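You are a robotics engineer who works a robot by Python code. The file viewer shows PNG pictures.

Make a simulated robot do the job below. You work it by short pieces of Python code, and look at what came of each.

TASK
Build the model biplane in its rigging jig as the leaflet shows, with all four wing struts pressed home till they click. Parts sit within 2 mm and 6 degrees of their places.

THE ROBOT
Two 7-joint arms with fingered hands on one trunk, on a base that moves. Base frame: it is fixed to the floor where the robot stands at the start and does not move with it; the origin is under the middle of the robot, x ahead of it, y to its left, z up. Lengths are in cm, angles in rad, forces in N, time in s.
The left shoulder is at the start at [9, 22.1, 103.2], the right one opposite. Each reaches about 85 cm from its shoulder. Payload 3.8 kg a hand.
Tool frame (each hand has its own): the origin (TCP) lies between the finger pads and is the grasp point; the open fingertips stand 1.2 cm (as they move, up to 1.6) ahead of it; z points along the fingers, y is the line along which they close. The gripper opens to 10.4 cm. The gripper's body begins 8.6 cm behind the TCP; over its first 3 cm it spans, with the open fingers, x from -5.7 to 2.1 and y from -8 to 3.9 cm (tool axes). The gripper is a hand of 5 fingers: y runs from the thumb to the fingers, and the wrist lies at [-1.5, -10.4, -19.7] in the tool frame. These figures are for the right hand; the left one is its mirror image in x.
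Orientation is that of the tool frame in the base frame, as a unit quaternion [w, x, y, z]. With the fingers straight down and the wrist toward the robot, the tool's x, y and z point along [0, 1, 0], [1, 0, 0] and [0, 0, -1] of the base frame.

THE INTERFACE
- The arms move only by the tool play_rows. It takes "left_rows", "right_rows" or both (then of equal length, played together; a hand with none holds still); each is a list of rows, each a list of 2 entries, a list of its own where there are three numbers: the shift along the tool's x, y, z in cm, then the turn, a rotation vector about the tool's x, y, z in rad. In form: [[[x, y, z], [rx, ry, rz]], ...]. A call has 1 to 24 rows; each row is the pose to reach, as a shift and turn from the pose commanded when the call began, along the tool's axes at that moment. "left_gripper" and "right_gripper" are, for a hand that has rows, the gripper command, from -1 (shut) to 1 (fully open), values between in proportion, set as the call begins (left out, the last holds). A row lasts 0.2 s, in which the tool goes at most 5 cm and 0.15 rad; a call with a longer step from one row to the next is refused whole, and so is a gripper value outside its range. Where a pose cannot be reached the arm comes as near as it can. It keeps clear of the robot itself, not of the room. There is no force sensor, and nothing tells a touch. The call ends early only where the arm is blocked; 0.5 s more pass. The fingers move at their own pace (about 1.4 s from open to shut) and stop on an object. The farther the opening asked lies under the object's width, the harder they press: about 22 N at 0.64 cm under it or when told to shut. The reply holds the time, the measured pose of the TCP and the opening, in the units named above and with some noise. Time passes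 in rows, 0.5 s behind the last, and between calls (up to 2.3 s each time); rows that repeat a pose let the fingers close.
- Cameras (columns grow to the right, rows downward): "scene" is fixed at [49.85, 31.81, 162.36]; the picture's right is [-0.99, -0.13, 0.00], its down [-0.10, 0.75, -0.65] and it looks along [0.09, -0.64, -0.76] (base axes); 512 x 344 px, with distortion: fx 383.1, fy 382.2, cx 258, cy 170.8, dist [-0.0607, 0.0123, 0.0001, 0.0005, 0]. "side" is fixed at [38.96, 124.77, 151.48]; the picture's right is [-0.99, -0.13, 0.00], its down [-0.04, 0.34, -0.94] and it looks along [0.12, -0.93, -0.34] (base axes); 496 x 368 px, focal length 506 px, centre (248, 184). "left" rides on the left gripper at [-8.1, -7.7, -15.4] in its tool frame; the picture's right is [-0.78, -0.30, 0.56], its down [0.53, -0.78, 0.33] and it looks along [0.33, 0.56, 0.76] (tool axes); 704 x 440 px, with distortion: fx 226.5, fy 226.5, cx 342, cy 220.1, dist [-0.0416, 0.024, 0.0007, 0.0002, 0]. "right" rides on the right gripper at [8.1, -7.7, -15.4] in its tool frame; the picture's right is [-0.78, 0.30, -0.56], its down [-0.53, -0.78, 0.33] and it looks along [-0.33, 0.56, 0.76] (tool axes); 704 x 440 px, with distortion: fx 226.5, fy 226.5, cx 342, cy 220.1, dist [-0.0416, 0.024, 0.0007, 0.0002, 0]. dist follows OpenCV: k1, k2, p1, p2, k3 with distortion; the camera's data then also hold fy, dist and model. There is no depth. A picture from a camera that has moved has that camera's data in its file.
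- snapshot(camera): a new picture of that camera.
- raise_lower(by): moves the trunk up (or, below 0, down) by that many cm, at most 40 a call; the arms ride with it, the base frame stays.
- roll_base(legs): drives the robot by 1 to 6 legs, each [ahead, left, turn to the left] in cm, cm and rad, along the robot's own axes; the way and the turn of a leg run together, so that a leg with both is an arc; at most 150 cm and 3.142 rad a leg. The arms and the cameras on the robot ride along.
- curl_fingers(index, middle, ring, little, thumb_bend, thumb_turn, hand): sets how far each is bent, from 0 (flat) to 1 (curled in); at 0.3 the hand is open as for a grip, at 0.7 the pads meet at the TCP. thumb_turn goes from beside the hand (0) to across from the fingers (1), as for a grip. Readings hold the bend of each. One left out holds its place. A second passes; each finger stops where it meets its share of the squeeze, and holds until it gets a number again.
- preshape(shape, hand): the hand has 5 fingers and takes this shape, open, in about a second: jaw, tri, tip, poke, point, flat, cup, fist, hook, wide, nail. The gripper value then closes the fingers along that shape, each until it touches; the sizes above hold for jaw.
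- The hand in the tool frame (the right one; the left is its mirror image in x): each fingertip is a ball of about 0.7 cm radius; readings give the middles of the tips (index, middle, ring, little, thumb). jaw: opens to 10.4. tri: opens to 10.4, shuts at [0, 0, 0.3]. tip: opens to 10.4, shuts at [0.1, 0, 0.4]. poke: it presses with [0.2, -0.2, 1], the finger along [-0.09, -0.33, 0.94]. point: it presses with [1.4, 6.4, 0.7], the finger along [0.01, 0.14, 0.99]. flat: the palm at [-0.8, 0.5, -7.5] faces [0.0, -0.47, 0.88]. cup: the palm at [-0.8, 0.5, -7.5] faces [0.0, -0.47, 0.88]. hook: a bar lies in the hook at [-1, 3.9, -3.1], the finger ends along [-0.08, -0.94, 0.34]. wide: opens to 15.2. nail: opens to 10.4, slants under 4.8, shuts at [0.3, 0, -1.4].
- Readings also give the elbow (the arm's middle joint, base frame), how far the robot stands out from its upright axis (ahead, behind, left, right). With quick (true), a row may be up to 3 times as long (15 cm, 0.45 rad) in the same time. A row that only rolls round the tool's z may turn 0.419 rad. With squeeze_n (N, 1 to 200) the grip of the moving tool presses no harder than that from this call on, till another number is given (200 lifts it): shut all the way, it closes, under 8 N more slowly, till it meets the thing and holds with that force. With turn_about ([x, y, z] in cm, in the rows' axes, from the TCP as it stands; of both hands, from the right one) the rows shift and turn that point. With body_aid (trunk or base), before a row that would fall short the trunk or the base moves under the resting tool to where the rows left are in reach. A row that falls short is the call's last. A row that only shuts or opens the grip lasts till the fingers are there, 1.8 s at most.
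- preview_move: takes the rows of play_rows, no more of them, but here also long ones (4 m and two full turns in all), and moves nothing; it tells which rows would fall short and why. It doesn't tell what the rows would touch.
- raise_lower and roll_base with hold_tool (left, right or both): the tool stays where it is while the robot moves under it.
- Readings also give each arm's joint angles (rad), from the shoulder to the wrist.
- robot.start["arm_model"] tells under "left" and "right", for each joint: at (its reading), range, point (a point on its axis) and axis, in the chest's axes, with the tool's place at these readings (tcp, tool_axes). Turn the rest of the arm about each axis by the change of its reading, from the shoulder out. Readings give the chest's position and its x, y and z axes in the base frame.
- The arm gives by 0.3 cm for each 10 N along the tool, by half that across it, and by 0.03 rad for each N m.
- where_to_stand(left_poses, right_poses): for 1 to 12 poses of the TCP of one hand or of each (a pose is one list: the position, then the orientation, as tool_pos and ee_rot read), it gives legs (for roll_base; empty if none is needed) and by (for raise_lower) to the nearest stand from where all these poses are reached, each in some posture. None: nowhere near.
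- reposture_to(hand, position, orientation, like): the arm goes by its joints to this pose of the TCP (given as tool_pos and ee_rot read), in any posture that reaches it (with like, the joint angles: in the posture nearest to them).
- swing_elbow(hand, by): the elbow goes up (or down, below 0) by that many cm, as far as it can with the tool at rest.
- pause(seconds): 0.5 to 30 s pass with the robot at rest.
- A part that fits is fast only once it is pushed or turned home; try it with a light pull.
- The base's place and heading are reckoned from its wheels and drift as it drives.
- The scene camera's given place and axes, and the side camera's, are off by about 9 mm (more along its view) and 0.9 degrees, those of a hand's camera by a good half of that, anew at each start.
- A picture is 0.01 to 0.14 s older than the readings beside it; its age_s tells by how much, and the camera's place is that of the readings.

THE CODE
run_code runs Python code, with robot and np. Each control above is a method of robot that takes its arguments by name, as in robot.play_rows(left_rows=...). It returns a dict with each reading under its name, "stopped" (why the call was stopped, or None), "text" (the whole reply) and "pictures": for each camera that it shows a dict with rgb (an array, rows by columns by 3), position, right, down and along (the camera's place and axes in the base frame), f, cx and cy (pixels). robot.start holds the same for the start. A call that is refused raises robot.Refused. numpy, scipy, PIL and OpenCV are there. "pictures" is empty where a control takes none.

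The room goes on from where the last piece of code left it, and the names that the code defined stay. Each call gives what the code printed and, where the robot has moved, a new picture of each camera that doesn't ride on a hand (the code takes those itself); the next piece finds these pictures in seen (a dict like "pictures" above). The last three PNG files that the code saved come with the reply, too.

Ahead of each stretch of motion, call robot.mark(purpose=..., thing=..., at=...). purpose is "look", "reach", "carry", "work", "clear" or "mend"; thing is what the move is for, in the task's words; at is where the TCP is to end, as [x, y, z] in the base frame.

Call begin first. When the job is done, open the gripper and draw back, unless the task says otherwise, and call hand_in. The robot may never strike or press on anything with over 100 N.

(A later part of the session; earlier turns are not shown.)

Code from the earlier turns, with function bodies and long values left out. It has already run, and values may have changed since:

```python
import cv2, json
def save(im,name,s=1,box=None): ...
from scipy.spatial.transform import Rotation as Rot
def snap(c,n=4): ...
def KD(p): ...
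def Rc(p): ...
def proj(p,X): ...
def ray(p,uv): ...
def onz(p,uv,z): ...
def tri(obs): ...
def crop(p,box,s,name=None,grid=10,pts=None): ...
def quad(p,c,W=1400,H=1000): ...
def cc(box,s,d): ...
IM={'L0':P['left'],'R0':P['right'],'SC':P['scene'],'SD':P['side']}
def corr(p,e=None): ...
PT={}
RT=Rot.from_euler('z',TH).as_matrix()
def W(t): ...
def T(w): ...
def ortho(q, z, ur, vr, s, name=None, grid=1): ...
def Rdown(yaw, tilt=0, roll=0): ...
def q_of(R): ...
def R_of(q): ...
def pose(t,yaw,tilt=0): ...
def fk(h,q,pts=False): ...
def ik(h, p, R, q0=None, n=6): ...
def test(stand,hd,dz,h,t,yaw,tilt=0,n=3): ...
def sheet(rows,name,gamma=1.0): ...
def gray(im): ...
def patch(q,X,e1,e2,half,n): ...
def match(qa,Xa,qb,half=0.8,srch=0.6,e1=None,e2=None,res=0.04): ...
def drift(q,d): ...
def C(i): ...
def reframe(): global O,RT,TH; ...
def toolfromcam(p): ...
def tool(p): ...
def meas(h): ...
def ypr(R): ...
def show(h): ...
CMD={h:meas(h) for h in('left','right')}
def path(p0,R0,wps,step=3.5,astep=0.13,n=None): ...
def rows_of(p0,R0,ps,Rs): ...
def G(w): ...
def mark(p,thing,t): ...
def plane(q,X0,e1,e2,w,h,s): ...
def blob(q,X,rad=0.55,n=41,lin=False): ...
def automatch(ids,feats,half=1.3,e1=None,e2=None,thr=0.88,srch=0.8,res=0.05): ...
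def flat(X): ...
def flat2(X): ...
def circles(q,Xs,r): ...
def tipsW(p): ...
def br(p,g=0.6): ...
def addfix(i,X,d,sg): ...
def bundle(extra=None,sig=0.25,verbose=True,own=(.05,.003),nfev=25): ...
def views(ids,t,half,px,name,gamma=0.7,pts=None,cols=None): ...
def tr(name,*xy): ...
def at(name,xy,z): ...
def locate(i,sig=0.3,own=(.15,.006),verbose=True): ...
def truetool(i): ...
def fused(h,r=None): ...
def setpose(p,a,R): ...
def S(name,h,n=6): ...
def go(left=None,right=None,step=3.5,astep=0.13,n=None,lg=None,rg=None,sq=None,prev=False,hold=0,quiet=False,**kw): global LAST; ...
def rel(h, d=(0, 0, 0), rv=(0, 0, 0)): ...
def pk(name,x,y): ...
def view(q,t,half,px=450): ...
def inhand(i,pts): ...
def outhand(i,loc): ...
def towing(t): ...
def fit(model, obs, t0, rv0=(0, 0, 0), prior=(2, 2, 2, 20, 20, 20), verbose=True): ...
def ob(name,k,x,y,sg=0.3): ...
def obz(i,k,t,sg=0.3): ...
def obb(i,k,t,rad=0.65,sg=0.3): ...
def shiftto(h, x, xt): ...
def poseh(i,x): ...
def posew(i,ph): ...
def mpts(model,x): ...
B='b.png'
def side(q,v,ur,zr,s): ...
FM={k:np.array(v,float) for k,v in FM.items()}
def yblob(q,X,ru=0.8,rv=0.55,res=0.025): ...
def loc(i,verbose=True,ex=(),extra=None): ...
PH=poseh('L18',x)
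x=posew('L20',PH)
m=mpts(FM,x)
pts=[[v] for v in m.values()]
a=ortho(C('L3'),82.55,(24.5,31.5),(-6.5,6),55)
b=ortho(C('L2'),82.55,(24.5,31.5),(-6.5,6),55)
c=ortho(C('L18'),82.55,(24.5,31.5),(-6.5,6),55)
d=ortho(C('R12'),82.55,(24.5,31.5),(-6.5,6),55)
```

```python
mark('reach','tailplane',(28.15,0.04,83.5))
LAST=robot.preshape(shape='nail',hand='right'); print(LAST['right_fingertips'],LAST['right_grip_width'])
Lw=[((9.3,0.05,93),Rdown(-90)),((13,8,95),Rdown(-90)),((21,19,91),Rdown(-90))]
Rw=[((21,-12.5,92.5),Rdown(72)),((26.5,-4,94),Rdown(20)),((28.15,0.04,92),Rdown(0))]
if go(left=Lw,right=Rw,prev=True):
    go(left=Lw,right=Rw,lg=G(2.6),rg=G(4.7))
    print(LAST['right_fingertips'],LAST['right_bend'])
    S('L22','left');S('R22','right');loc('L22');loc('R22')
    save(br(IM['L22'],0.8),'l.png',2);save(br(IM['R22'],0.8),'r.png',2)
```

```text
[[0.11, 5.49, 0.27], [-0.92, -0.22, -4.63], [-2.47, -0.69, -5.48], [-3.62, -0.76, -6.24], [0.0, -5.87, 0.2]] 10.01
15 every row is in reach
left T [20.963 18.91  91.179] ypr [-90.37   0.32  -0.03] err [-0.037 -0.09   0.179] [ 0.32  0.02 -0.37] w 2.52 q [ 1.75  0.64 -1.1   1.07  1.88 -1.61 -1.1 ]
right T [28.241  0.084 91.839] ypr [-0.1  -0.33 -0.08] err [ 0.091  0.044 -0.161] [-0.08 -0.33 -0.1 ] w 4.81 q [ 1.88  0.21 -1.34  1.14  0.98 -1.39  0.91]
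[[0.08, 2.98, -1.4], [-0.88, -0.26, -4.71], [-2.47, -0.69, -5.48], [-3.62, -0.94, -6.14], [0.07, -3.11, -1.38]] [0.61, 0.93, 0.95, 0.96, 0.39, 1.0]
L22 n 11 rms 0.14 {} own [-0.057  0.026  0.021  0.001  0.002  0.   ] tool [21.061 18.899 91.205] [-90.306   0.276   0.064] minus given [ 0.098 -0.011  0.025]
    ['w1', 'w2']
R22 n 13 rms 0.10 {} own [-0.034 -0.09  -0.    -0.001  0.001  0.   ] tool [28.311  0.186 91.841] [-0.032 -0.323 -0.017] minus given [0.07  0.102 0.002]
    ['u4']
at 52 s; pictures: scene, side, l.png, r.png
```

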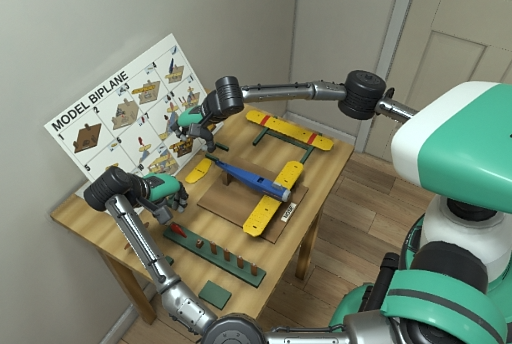

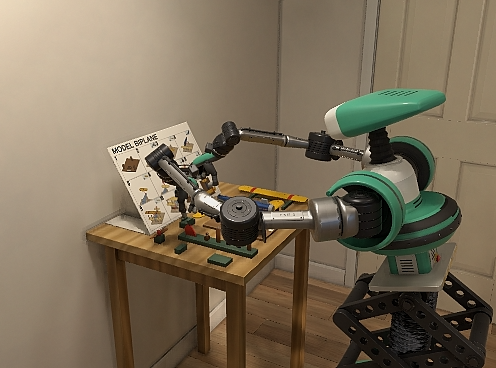

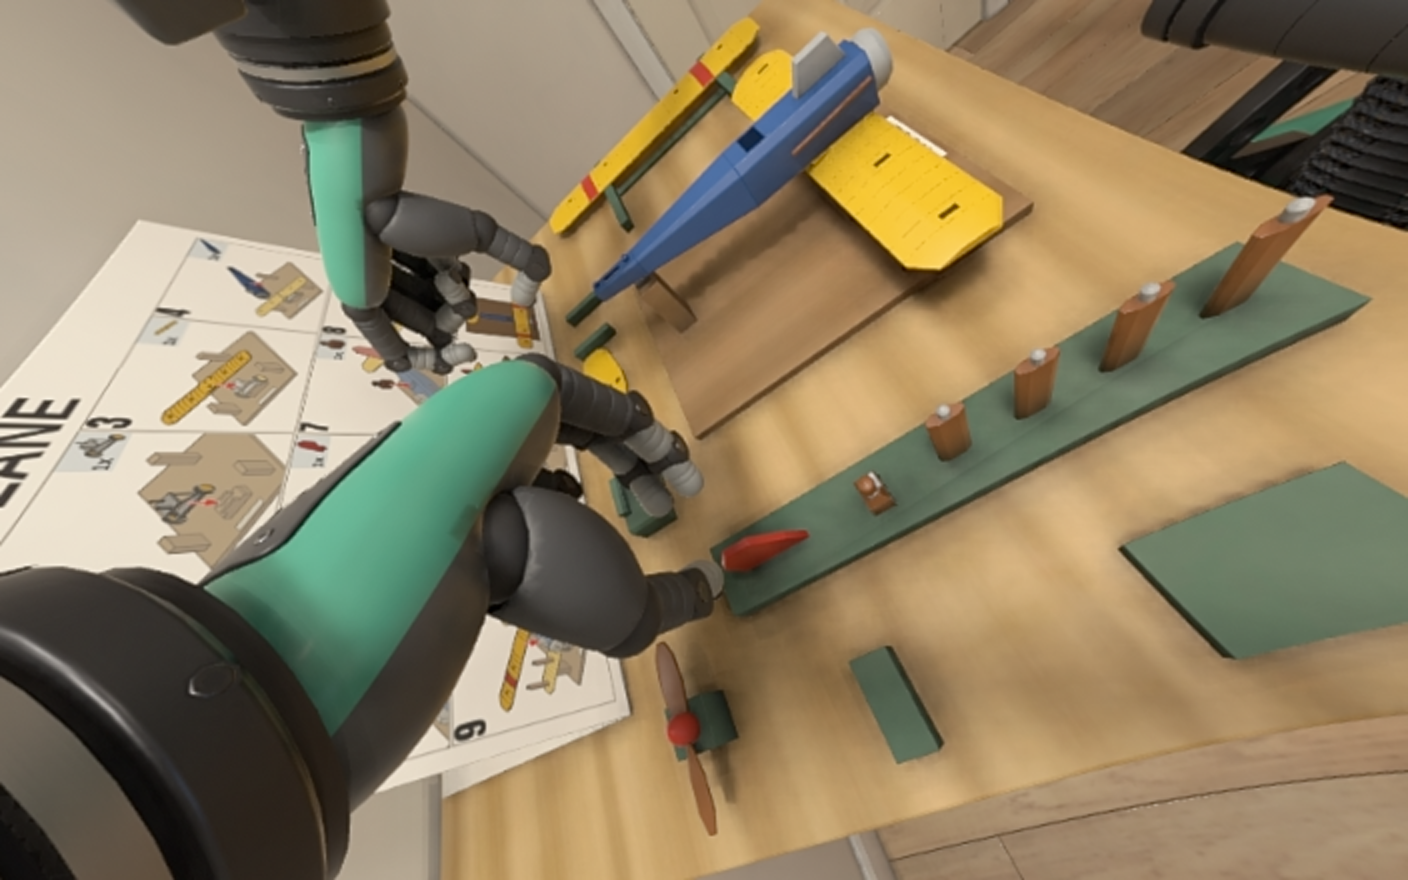

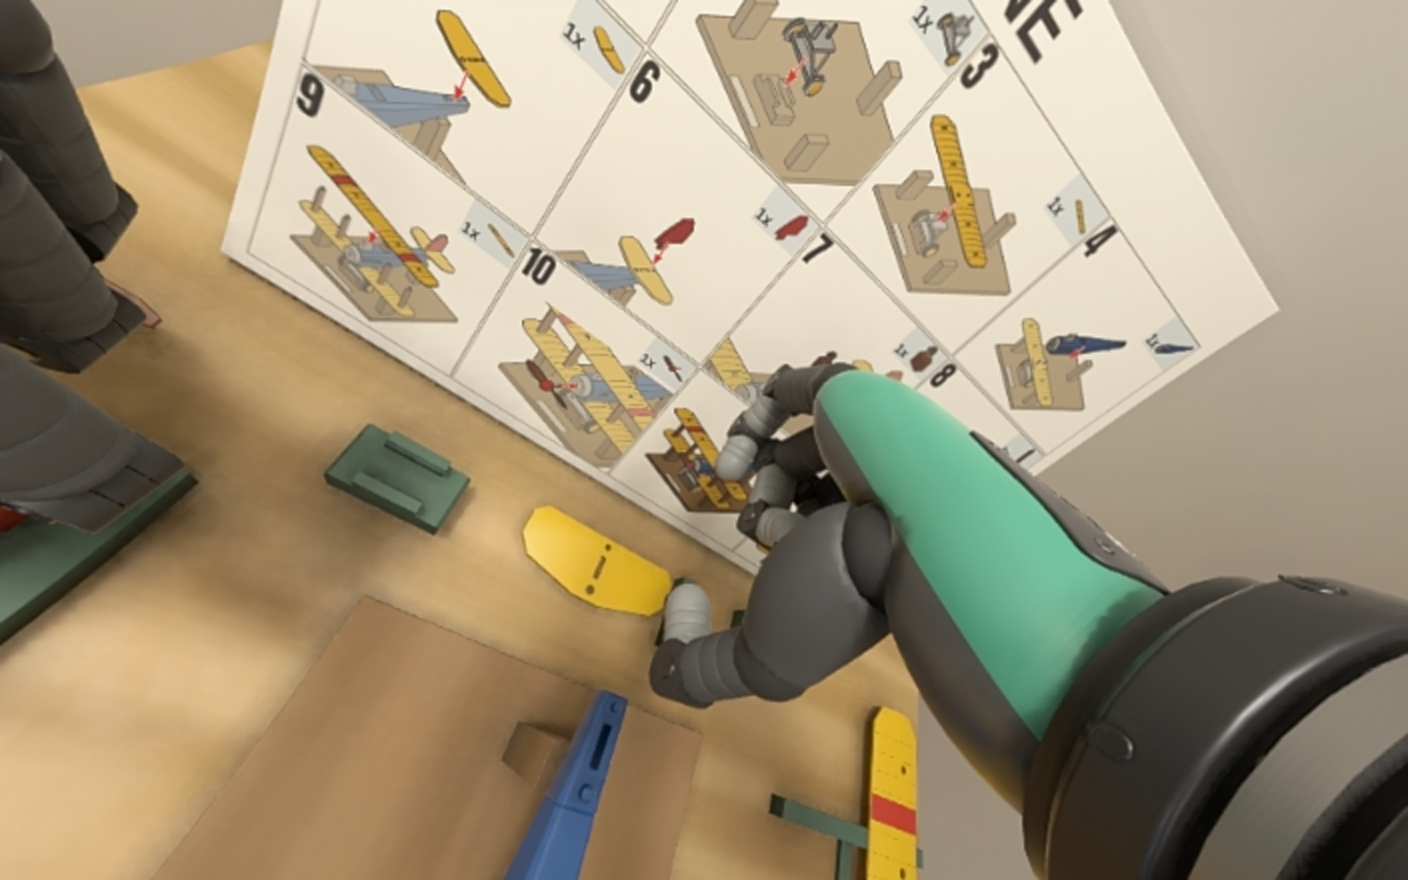

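```python
o=side(C('L22'),0.2,(18,38),(86,102),60)
a,R=truetool('R22'); tp=T(a+IM['R22']['tips']@R.T); print(tp)
for t in tp[[0,4]]: cv2.circle(o,(int((t[0]-18)*60),int((102-t[2])*60)),42,(255,0,255),1)
sheet([[o]],'a.png',0.7)
views(['R22','L22','R21'],(20.4,0,90.1),2.2,480,'b.png')
```

```text
[[31.283  0.265 93.258]
 [28.024 -0.692 96.55 ]
 [27.589 -2.282 97.318]
 [27.334 -3.431 97.977]
 [25.193  0.258 93.204]]
at 52 s; pictures: a.png, b.png
```

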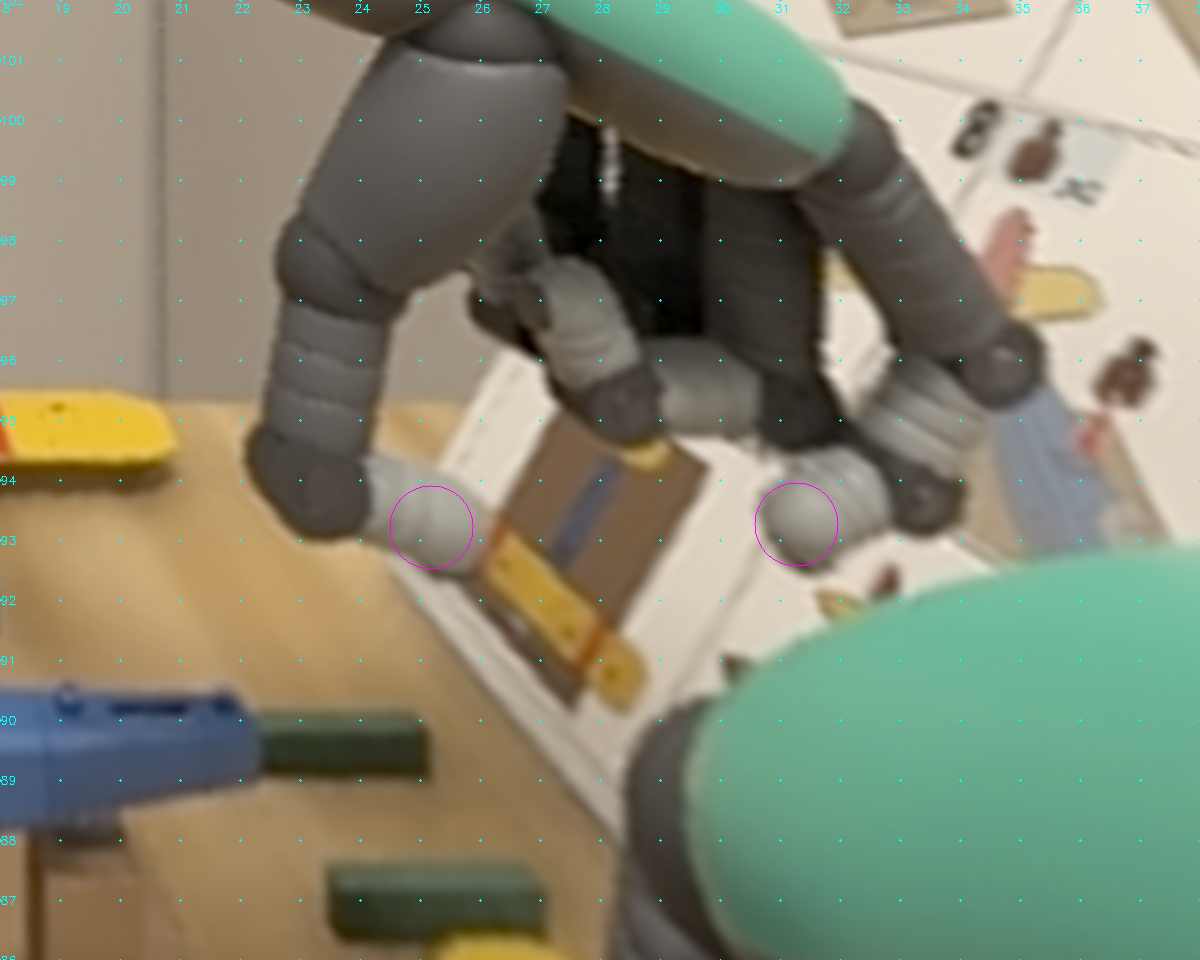

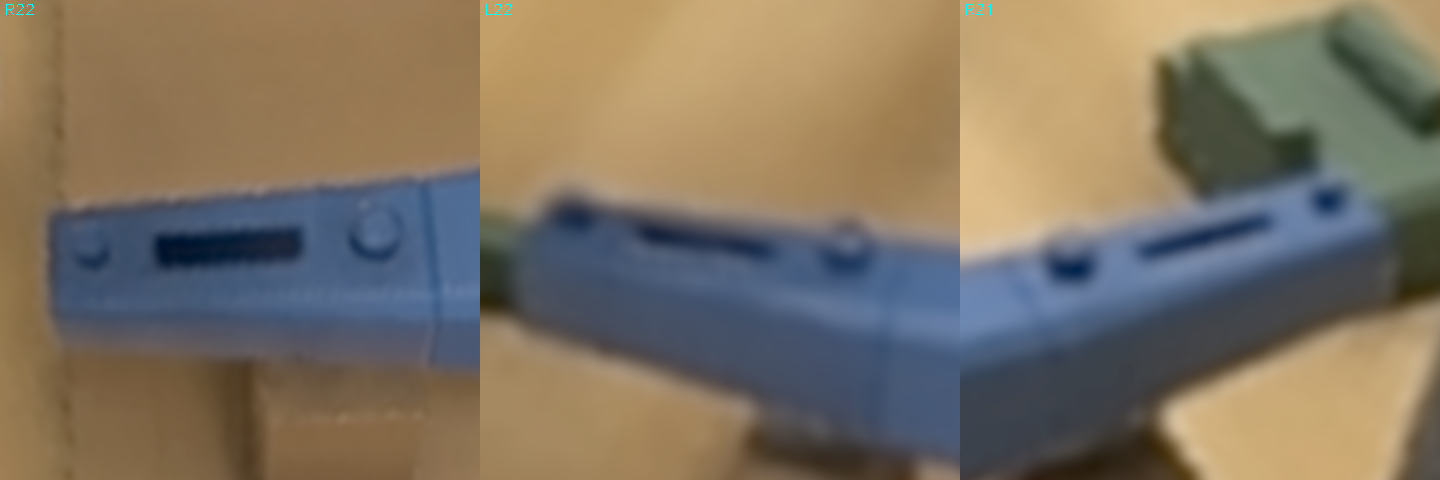

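```python
print('pins',tr(B,(374,228),(843,240),(1071,243)),tr(B,(93,241),(571,203),(1328,190)),'slot',tr(B,(229,247),(707,242),(1205,236)))
S('SC22','scene');S('SD22','side')
views(['R22','L22','SC22','SD22'],(28.3,0.3,95),7.5,700,'a.png',cols=2)
A_=np.array([T(PT[k]) for k in PT if k[0]=='f' and k[1:].isdigit()]); cf=np.linalg.lstsq(np.c_[np.ones(len(A_)),A_[:,1],A_[:,2]-82.25],A_[:,0],rcond=None)[0]; print('leaflet u =',cf)
```

```text
pins (array([19.191,  0.094, 90.351]), np.float64(0.2)) (array([21.76 ,  0.04 , 90.284]), np.float64(0.4)) slot (array([20.497,  0.063, 90.09 ]), np.float64(0.1))
leaflet u = [32.575  0.008  0.577]
at 52 s; pictures: a.png
```

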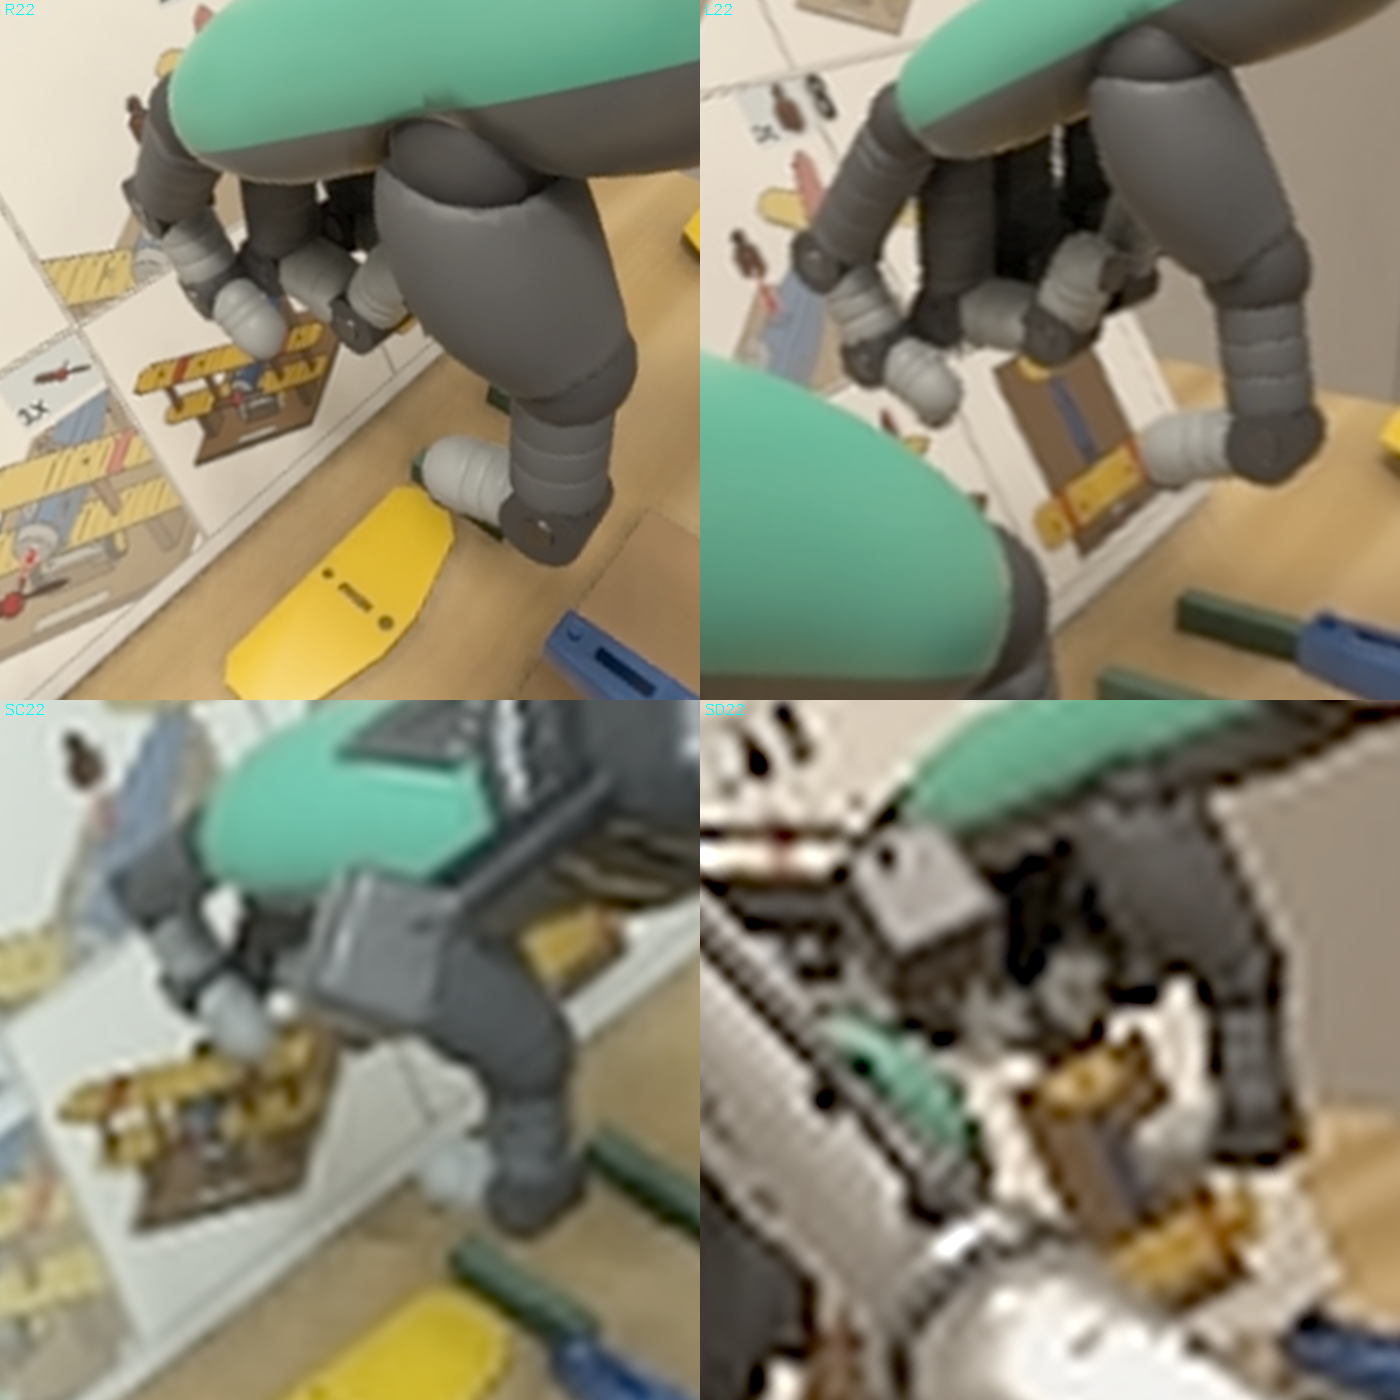

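```python
A='a.png'; a=T(truetool('R22')[0])
for k,v in dict(pip=[(136,205),(812,266),(133,897)],dip=[(197,296),(862,362),(176,988)],th=[(538,524),(1260,447),(516,1203)]).items():
    X,e=tr(A,*v); d=X-a; F=d+np.array([28.15,0,81.65]); print(k,X,e,'rel',d,'final',F,'to leaflet',(cf[0]+cf[2]*(F[2]-82.25)-F[0])*0.866)
```

```text
pip [34.209  0.982 96.195] 1.5 rel [5.898 0.796 4.353] final [34.048  0.796 86.003] to leaflet 0.5997392691009649
dip [33.116  0.689 93.904] 0.6 rel [4.805 0.503 2.063] final [32.955  0.503 83.713] to leaflet 0.40190495538393095
th [23.238  0.619 94.04 ] 0.8 rel [-5.072  0.433  2.198] final [23.078  0.433 83.848] to leaflet 9.023438401254367
at 52 s; pictures: none, as the robot has not moved
```

```python
def totrue(h,i,t,R):
    # waypoint that brings the true tool pose (from picture i) to t,R
    a,Ra=truetool(i); p,Rc_=CMD[h]
    return (T(p)+np.array(t,float)-T(a), R@(RT.T@Ra).T@(RT.T@Rc_))
wp=[totrue('right','R22',t,Rdown(0)) for t in [(28.7,0,89.5),(28.65,-0.03,85.3),(28.1,-0.03,82.25)]]
if go(right=wp,step=1.1,prev=True):
    go(right=wp,step=1.1,rg=G(4.2))
    print(LAST['right_fingertips'])
    S('L23','left');S('R23','right');S('SC23','scene');loc('L23');loc('R23')
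    a,R=truetool('R23'); tp=T(a+IM['R23']['tips']@R.T); print(tp[[0,4]])
    views(['R23','L23','SC23'],(28.1,0,84),5.5,500,'a.png',pts=[[t] for t in tp[[0,4]]])
    views(['R23'],(28.1,0,83),4,900,'b.png',pts=[[t] for t in tp[[0,4]]]+[[(30,0.04,82.25)],[(26.3,0.04,82.25)]])
```

```text
11 every row is in reach
right T [28.041 -0.203 82.439] ypr [ 0.05  0.08 -0.09] err [ 0.102 -0.027  0.03 ] [-0.11 -0.25  0.02] w 4.17 q [ 1.74  0.25 -1.41  1.19  0.89 -1.26  0.99]
[[0.17, 2.77, -1.4], [-0.9, -0.43, -4.67], [-2.47, -0.69, -5.48], [-3.69, -0.79, -6.14], [0.13, -2.84, -1.56]]
L23 n 15 rms 0.16 {} own [-0.06   0.057  0.019  0.     0.001  0.   ] tool [21.088 18.909 91.191] [-90.309   0.319   0.087] minus given [0.101 0.015 0.01 ]
    ['w1', 'w2', 'w4']
R23 n 7 rms 0.07 {} own [-0.015 -0.092  0.036 -0.001  0.001 -0.   ] tool [28.135 -0.133 82.425] [ 0.073  0.07  -0.021] minus given [ 0.093  0.071 -0.014]
    []
[[30.906  0.041 83.822]
 [25.296 -0.006 83.988]]
at 55 s; pictures: scene, side, a.png, b.png
```

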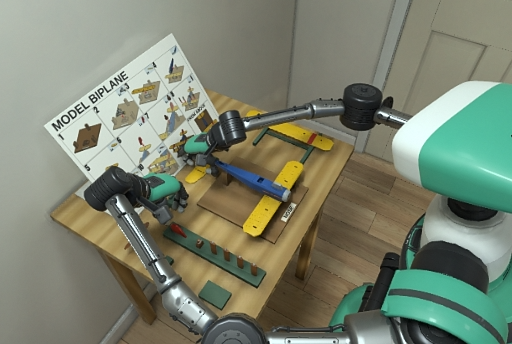

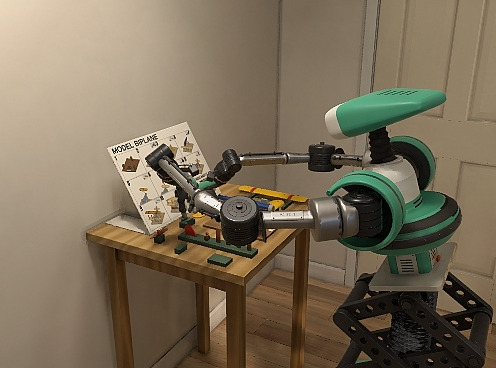

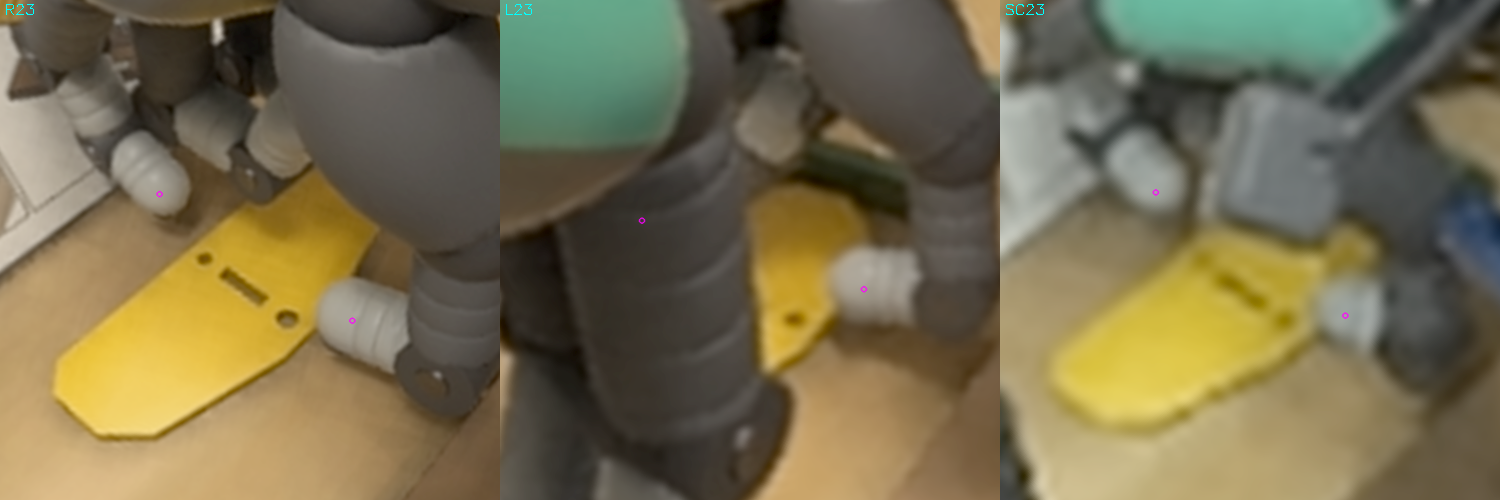

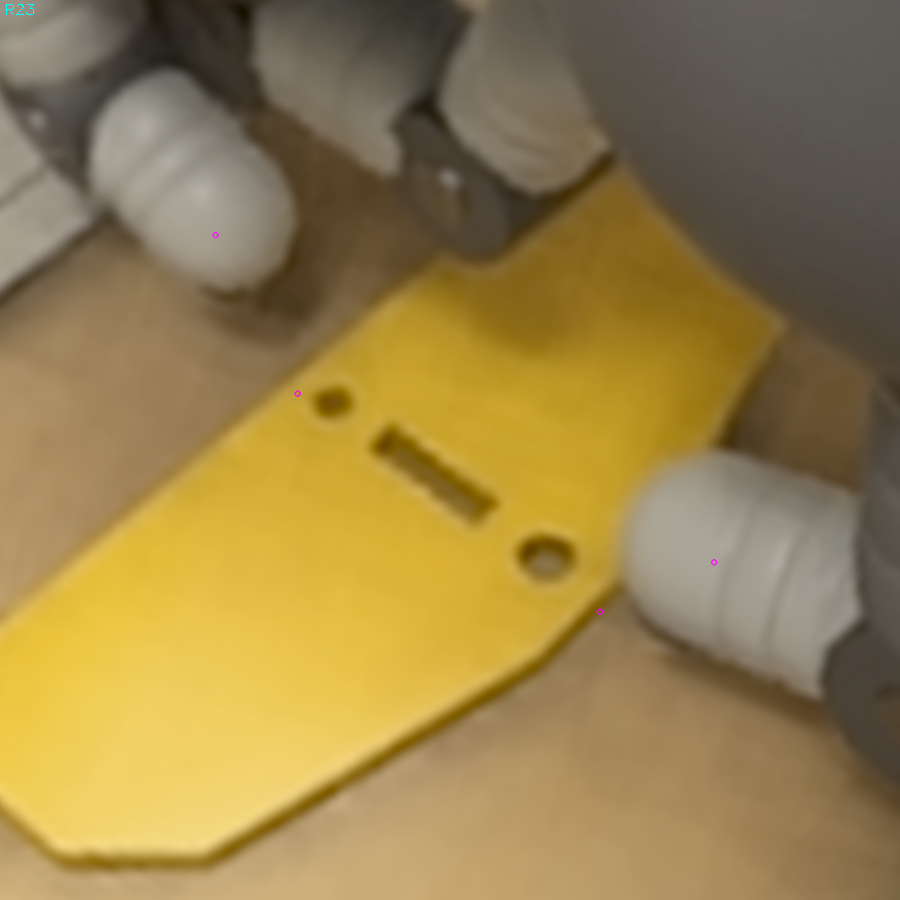

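```python
go(right=[rel('right',(-0.12,0.03,-1.05))],n=3)
print(LAST['right_fingertips'])
go(right=[rel('right')],n=1,rg=-1,sq=5)
print(LAST['right_fingertips'],LAST['right_bend'])
S('L24','left');S('R24','right');S('SC24','scene');loc('L24',0);loc('R24')
a,R=truetool('R24'); tp=T(a+IM['R24']['tips']@R.T); print(tp[[0,4]])
TP0=[[(26.92,0.04,82.55)],[(29.52,0.04,82.55)]]
views(['R24','L24','SC24'],(28.1,0,83),5.5,500,'a.png',pts=[[t] for t in tp[[0,4]]]+TP0)
views(['R24'],(28.1,0,83),4,900,'b.png',pts=[[t] for t in tp[[0,4]]]+TP0)
```

```text
right T [27.84  -0.122 81.527] ypr [ 0.06  0.23 -0.  ] err [0.021 0.024 0.169] [-0.02 -0.09  0.03] w 4.17 q [ 1.72  0.25 -1.42  1.2   0.88 -1.26  1.  ]
[[0.17, 2.77, -1.4], [-0.9, -0.43, -4.67], [-2.47, -0.69, -5.48], [-3.69, -0.79, -6.14], [0.07, -2.78, -1.47]]
right T [27.779 -0.096 81.451] ypr [ 0.02  0.05 -0.01] err [-0.041  0.05   0.092] [-0.03 -0.27 -0.01] w 3.15 q [ 1.72  0.25 -1.42  1.21  0.87 -1.26  1.  ]
[[0.22, 2.23, -1.42], [-0.95, -0.31, -5.19], [-2.49, -0.73, -6.02], [-3.59, -0.83, -6.47], [0.19, -2.49, -1.46]] [0.7, 0.96, 0.98, 0.99, 0.49, 1.0]
R24 n 8 rms 0.05 {} own [-0.037 -0.079 -0.005 -0.001  0.001 -0.   ] tool [27.832 -0.008 81.456] [0.04  0.04  0.034] minus given [0.054 0.087 0.005]
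    []
[[30.063  0.212 82.875]
 [25.343  0.179 82.918]]
at 57 s; pictures: scene, side, a.png, b.png
```

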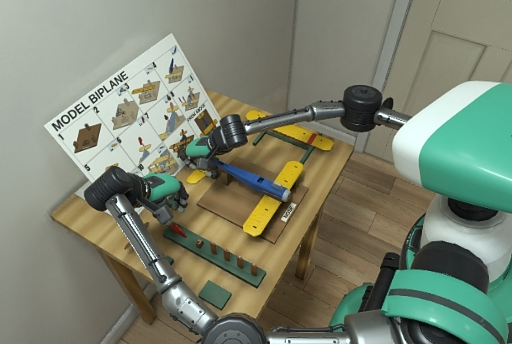

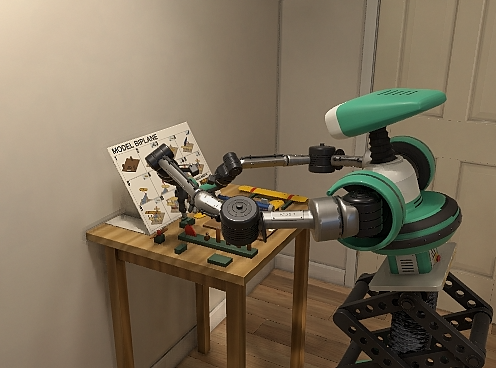

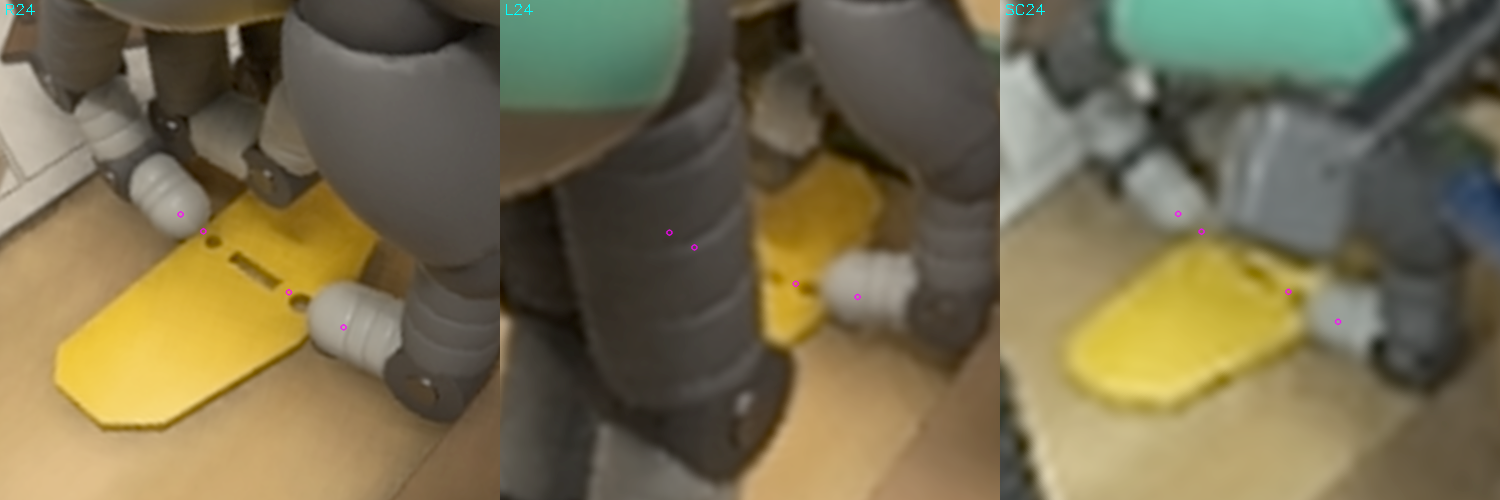

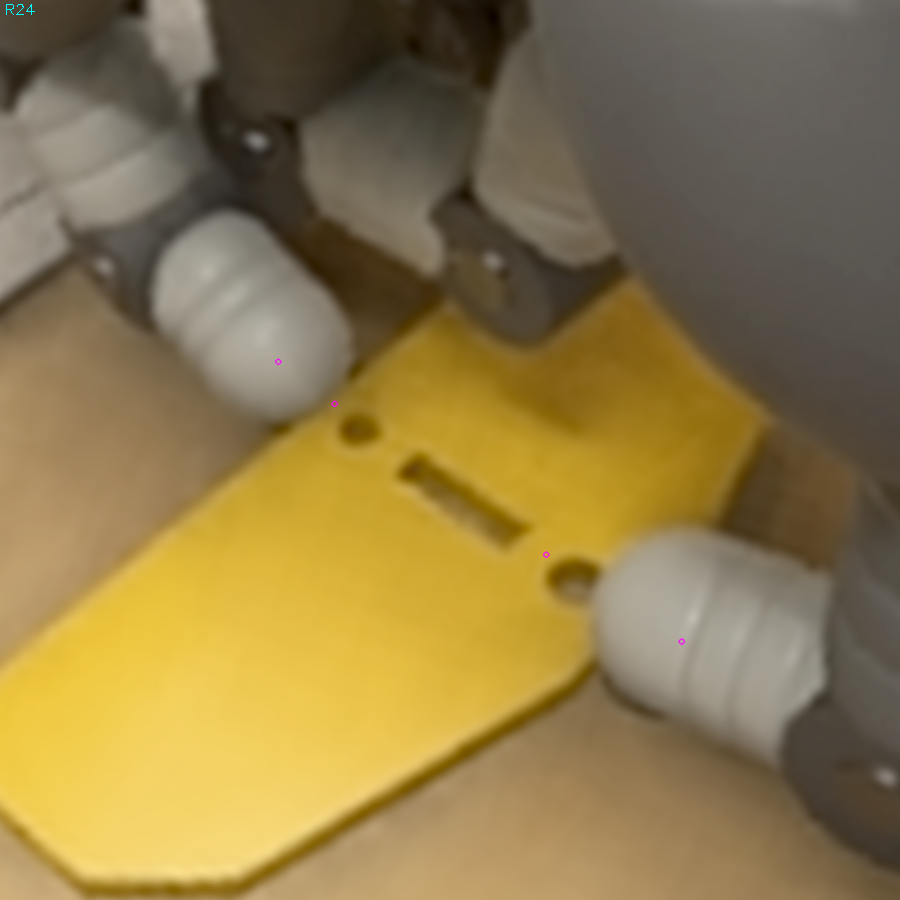

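```python
mark('carry','tailplane',(20.3,0,89.2))
go(right=[rel('right',(0.05,0,0.8)),rel('right',(0.45,0,2.4))],n=3)
print(LAST['right_fingertips'],LAST['right_bend'])
S('L25','left');S('R25','right');S('SC25','scene');loc('L25',0);loc('R25')
a,R=truetool('R25'); tp=T(a+IM['R25']['tips']@R.T); print(tp[[0,4]])
TH_=inhand('R24',[(26.55,0.03,82.55),(29.15,0.03,82.55)])
views(['R25','L25','SC25'],(28.1,0,85),5.5,500,'a.png',pts=[[t] for t in tp[[0,4]]]+[[t] for t in outhand('R25',TH_)])
```

```text
right T [28.347 -0.244 83.787] ypr [0.05 0.15 0.02] err [ 0.078 -0.097  0.029] [ 0.   -0.18  0.02] w 3.08 q [ 1.75  0.24 -1.39  1.18  0.9  -1.28  0.96]
[[0.24, 2.19, -1.16], [-0.86, -0.17, -5.69], [-2.49, -0.59, -6.39], [-3.74, -0.57, -6.94], [0.19, -2.49, -1.46]] [0.7, 1.0, 1.0, 1.0, 0.5, 1.0]
R25 n 6 rms 0.06 {} own [-0.037 -0.079 -0.001 -0.001  0.     0.   ] tool [28.41  -0.158 83.793] [0.102 0.125 0.047] minus given [0.063 0.085 0.005]
    []
[[30.602  0.085 84.948]
 [25.923  0.026 85.258]]
at 59 s; pictures: scene, side, a.png
```

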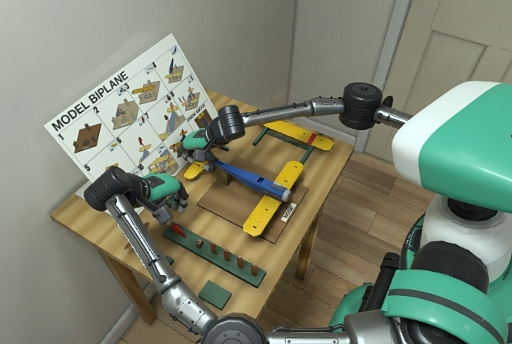

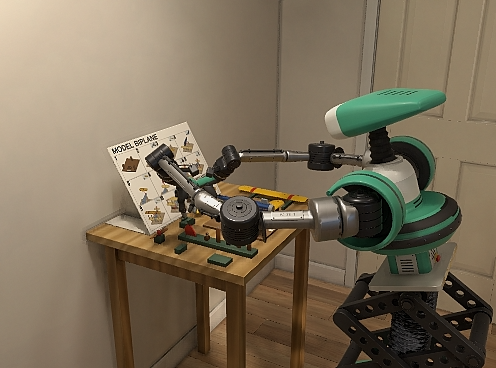

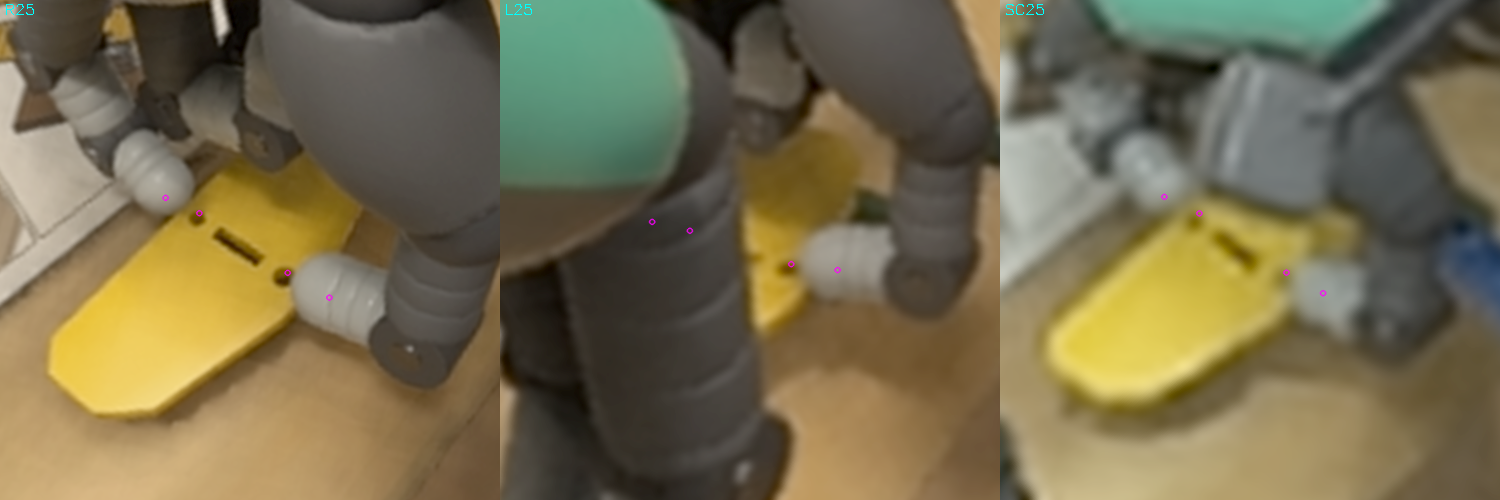

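```python
wp=[totrue('right','R25',t,Rdown(0)) for t in [(28.7,-0.1,86.5),(28.4,-0.1,90),(26.5,-0.05,91.3),(22,0,91.2),(20.47,0.03,90.15)]]
if go(right=wp,step=1.2,prev=True):
    go(right=wp,step=1.2)
    print(LAST['right_fingertips'],LAST['right_bend'])
    S('L26','left');S('R26','right');S('SC26','scene');loc('L26');loc('R26')
    a,R=truetool('R26'); tp=T(a+IM['R26']['tips']@R.T); print(tp[[0,4]],outhand('R26',TH_))
    views(['R26','L26'],(20.4,0.5,91),5.5,750,'a.png')
    views(['R23','L3','L2'],(28.1,0.5,82.5),5.5,500,'b.png')
```

```text
15 every row is in reach
right T [20.169  0.06  90.137] ypr [0.03 0.06 0.  ] err [-0.16   0.018  0.021] [ 0.03 -0.14  0.1 ] w 3.08 q [ 1.83  0.38 -1.35  1.58  0.96 -1.52  1.13]
[[0.24, 2.19, -1.16], [-0.86, -0.17, -5.69], [-2.49, -0.59, -6.39], [-3.74, -0.57, -6.94], [0.19, -2.49, -1.46]] [0.7, 1.0, 1.0, 1.0, 0.5, 1.0]
L26 n 16 rms 0.14 {} own [-0.053  0.022  0.003  0.001  0.002 -0.   ] tool [21.089 18.898 91.188] [-90.282   0.339   0.104] minus given [0.083 0.001 0.034]
    ['w1', 'w2']
R26 n 16 rms 0.07 {} own [-0.013 -0.068  0.039 -0.002  0.001  0.   ] tool [20.267  0.121 90.122] [ 0.11  -0.003  0.066] minus given [ 0.098  0.061 -0.015]
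    ['u3']
[[22.456  0.364 91.282]
 [17.776  0.304 91.582]] [[18.984  0.157 91.215]
 [21.584  0.16  91.217]]
at 62 s; pictures: scene, side, a.png, b.png
```

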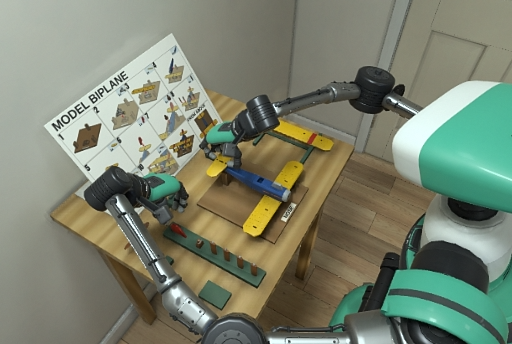

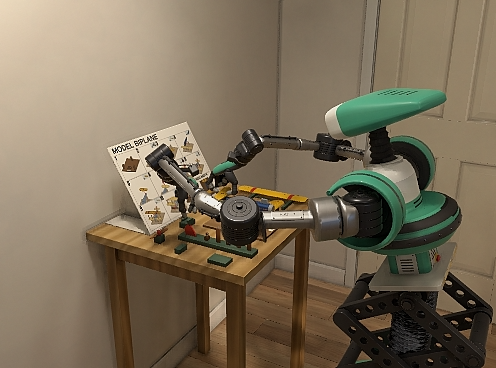

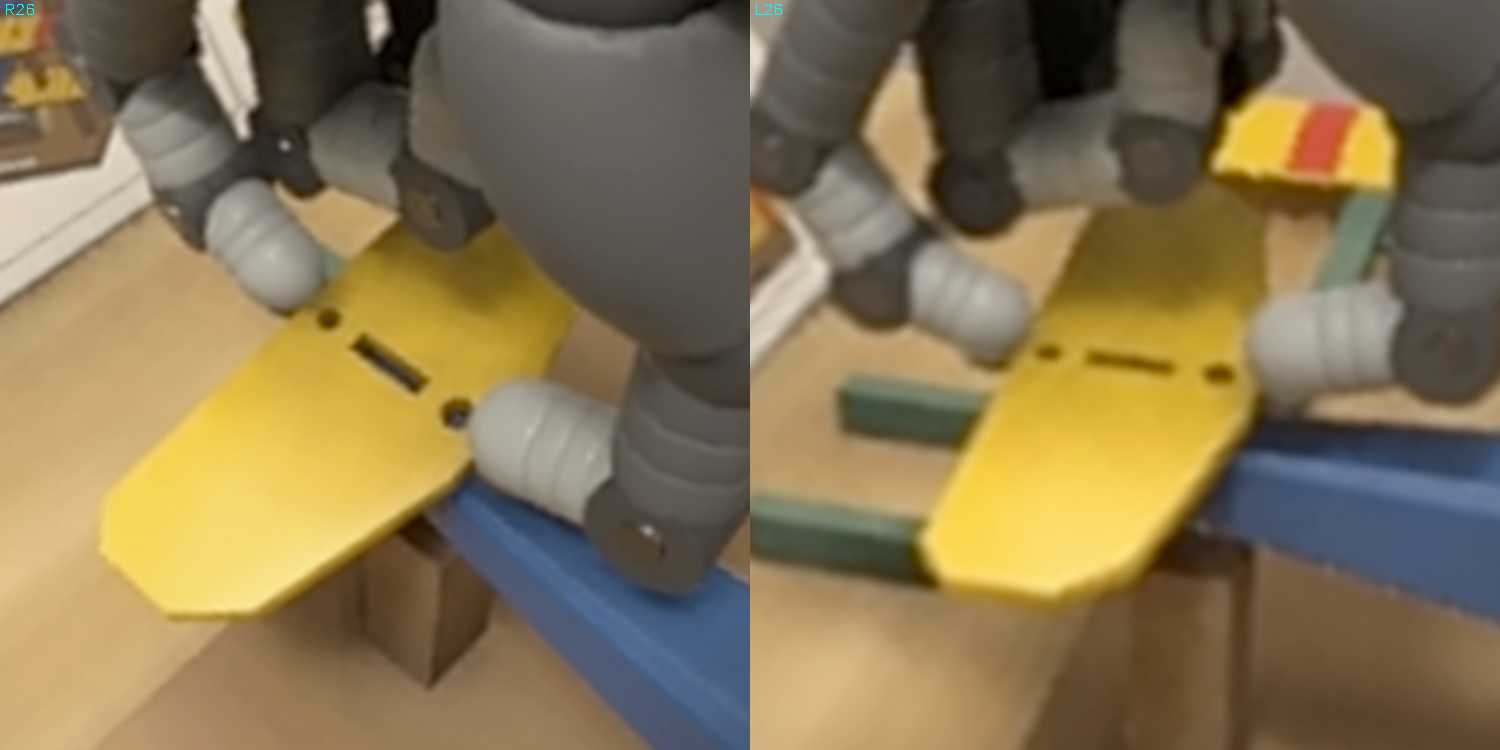

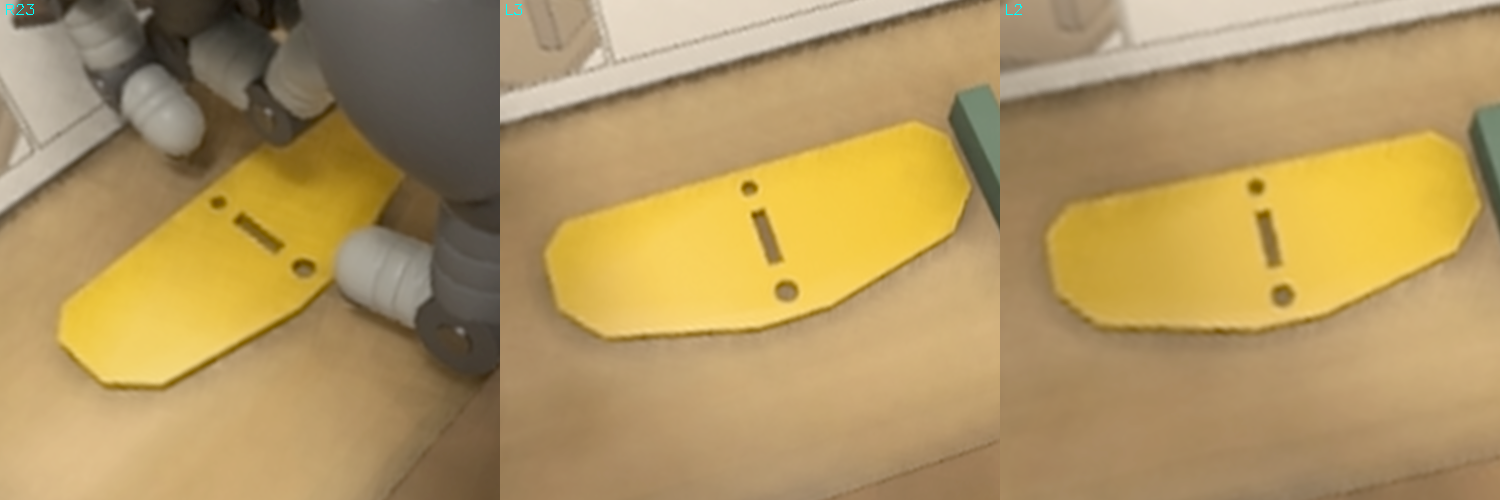

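```python
B='b.png';A='a.png'
tm=dict(T1=tr(B,(60,308),(560,220),(1068,205)),T2=tr(B,(58,340),(544,255),(1044,240)),T3=tr(B,(104,383),(557,311),(1057,296)),T4=tr(B,(162,384),(603,336),(1099,325)),hf=tr(B,(303,268),(786,291),(1283,295)),hb=tr(B,(218,202),(749,188),(1256,187)),sl=tr(B,(259,233),(766,237),(1269,239)))
print(tm)
c=(tm['hf'][0]+tm['hb'][0])/2
TM={k:(v[0]-c)*np.array([1,1,0]) for k,v in tm.items()}
obs=[ob(A,k,*p) for k,p in dict(T1=(101,505),T2=(98,551),T3=(167,612),T4=(259,610),hf=(457,413),hb=(328,318),sl=(389,365)).items()]+[ob(A,k,*p) for k,p in dict(T1=(918,542),T2=(940,585),T3=(1055,595),T4=(1132,570),hf=(1219,373),hb=(1047,352),sl=(1130,363)).items()]
x=fit(TM,obs,(20.3,0.15,91.2)); print(mpts(TM,x))
```

```text
{'T1': (array([30.138,  4.265, 82.322]), np.float64(0.7)), 'T2': (array([29.317,  4.85 , 82.656]), np.float64(0.4)), 'T3': (array([27.987,  4.841, 82.583]), np.float64(0.4)), 'T4': (array([27.153,  4.064, 82.548]), np.float64(0.4)), 'hf': (array([26.951,  0.041, 82.461]), np.float64(0.2)), 'hb': (array([29.522,  0.048, 82.542]), np.float64(0.1)), 'sl': (array([28.249,  0.056, 82.552]), np.float64(0.3))}
T1 ri [ 2.12 -1.08] T2 ri [-0.4   1.56] T3 ri [-0.26  0.44] T4 ri [-0.38 -1.39] hf ri [ 0.33 -0.11] hb ri [0.05 0.08] sl ri [0.36 0.02] T1 le [-0.33  0.31] T2 le [ 0.84 -1.74] T3 le [-0.06  0.3 ] T4 le [-0.61 -0.22] hf le [0.12 0.42] hb le [ 0.35 -0.11] sl le [0.3  0.03] 
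pose [ 20.375   0.184  91.007 -10.6     0.45    0.072] sd [0.019 0.022 0.033 0.552 1.034 0.387]
{'T1': array([22.269,  4.334, 90.215]), 'T2': array([21.446,  4.908, 90.114]), 'T3': array([20.117,  4.898, 90.126]), 'T4': array([19.284,  4.134, 90.276]), 'hf': array([19.089,  0.18 , 91.017]), 'hb': array([21.661,  0.188, 90.996]), 'sl': array([20.388,  0.195, 91.004])}
at 62 s; pictures: none, as the robot has not moved
```

```python
for p,q in [((101,505),(918,542)),((98,551),(940,585)),((167,612),(1055,595)),((259,610),(1132,570)),((457,413),(1219,373)),((328,318),(1047,352))]: print(tr(A,p,q))
for k,p in dict(T1=(560,220),T2=(544,255),T3=(557,311),T4=(603,336)).items(): print(k,at(B,p,82.55))
TM.update(T1=np.array([1.77,4.18,0]),T2=np.array([1.15,4.78,0]),T3=np.array([-0.2,4.78,0]),T4=np.array([-1.08,4.0,0]))
x=fit(TM,obs,(20.3,0.15,91.2))
OUT=np.array([[1.77,4.18,0],[1.15,4.78,0],[-.2,4.78,0],[-1.08,4,0],[-1.9,.8,0],[-1.9,-.8,0],[-1.08,-4,0],[-.2,-4.78,0],[1.15,-4.78,0],[1.77,-4.18,0],[1.77,4.18,0]])
def tf_(x,P_): return x[:3]+np.array(P_)@Rot.from_rotvec(np.radians(x[3:])).as_matrix().T
views(['R26','L26','SC26'],(20.4,0.5,91),5.5,500,'c.png',pts=[tf_(x,OUT)])
```

```text
(array([22.107,  4.461, 90.279]), np.float64(0.6))
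(array([21.674,  4.904, 89.989]), np.float64(0.2))
(array([20.105,  4.91 , 90.174]), np.float64(0.3))
(array([19.283,  4.013, 90.105]), np.float64(0.1))
(array([19.037,  0.256, 91.112]), np.float64(0.1))
(array([21.682,  0.195, 91.01 ]), np.float64(0.2))
T1 [30.091  4.29  82.55 ]
T2 [29.383  4.827 82.55 ]
T3 [28.034  4.869 82.55 ]
T4 [27.185  4.079 82.55 ]
T1 ri [1.74 0.15] T2 ri [-0.07  0.84] T3 ri [-0.19  0.04] T4 ri [-0.54 -1.19] hf ri [ 0.04 -0.17] hb ri [ 0.04 -0.27] sl ri [ 0.2  -0.17] T1 le [ 0.23 -0.68] T2 le [ 0.37 -1.55] T3 le [-0.23  0.52] T4 le [-0.44 -0.2 ] hf le [0.23 0.54] hb le [ 0.14 -0.19] sl le [0.25 0.04] 
pose [ 20.372   0.213  91.027 -10.843  -0.945   0.375] sd [0.019 0.019 0.032 0.58  0.979 0.388]
at 62 s; pictures: c.png
```

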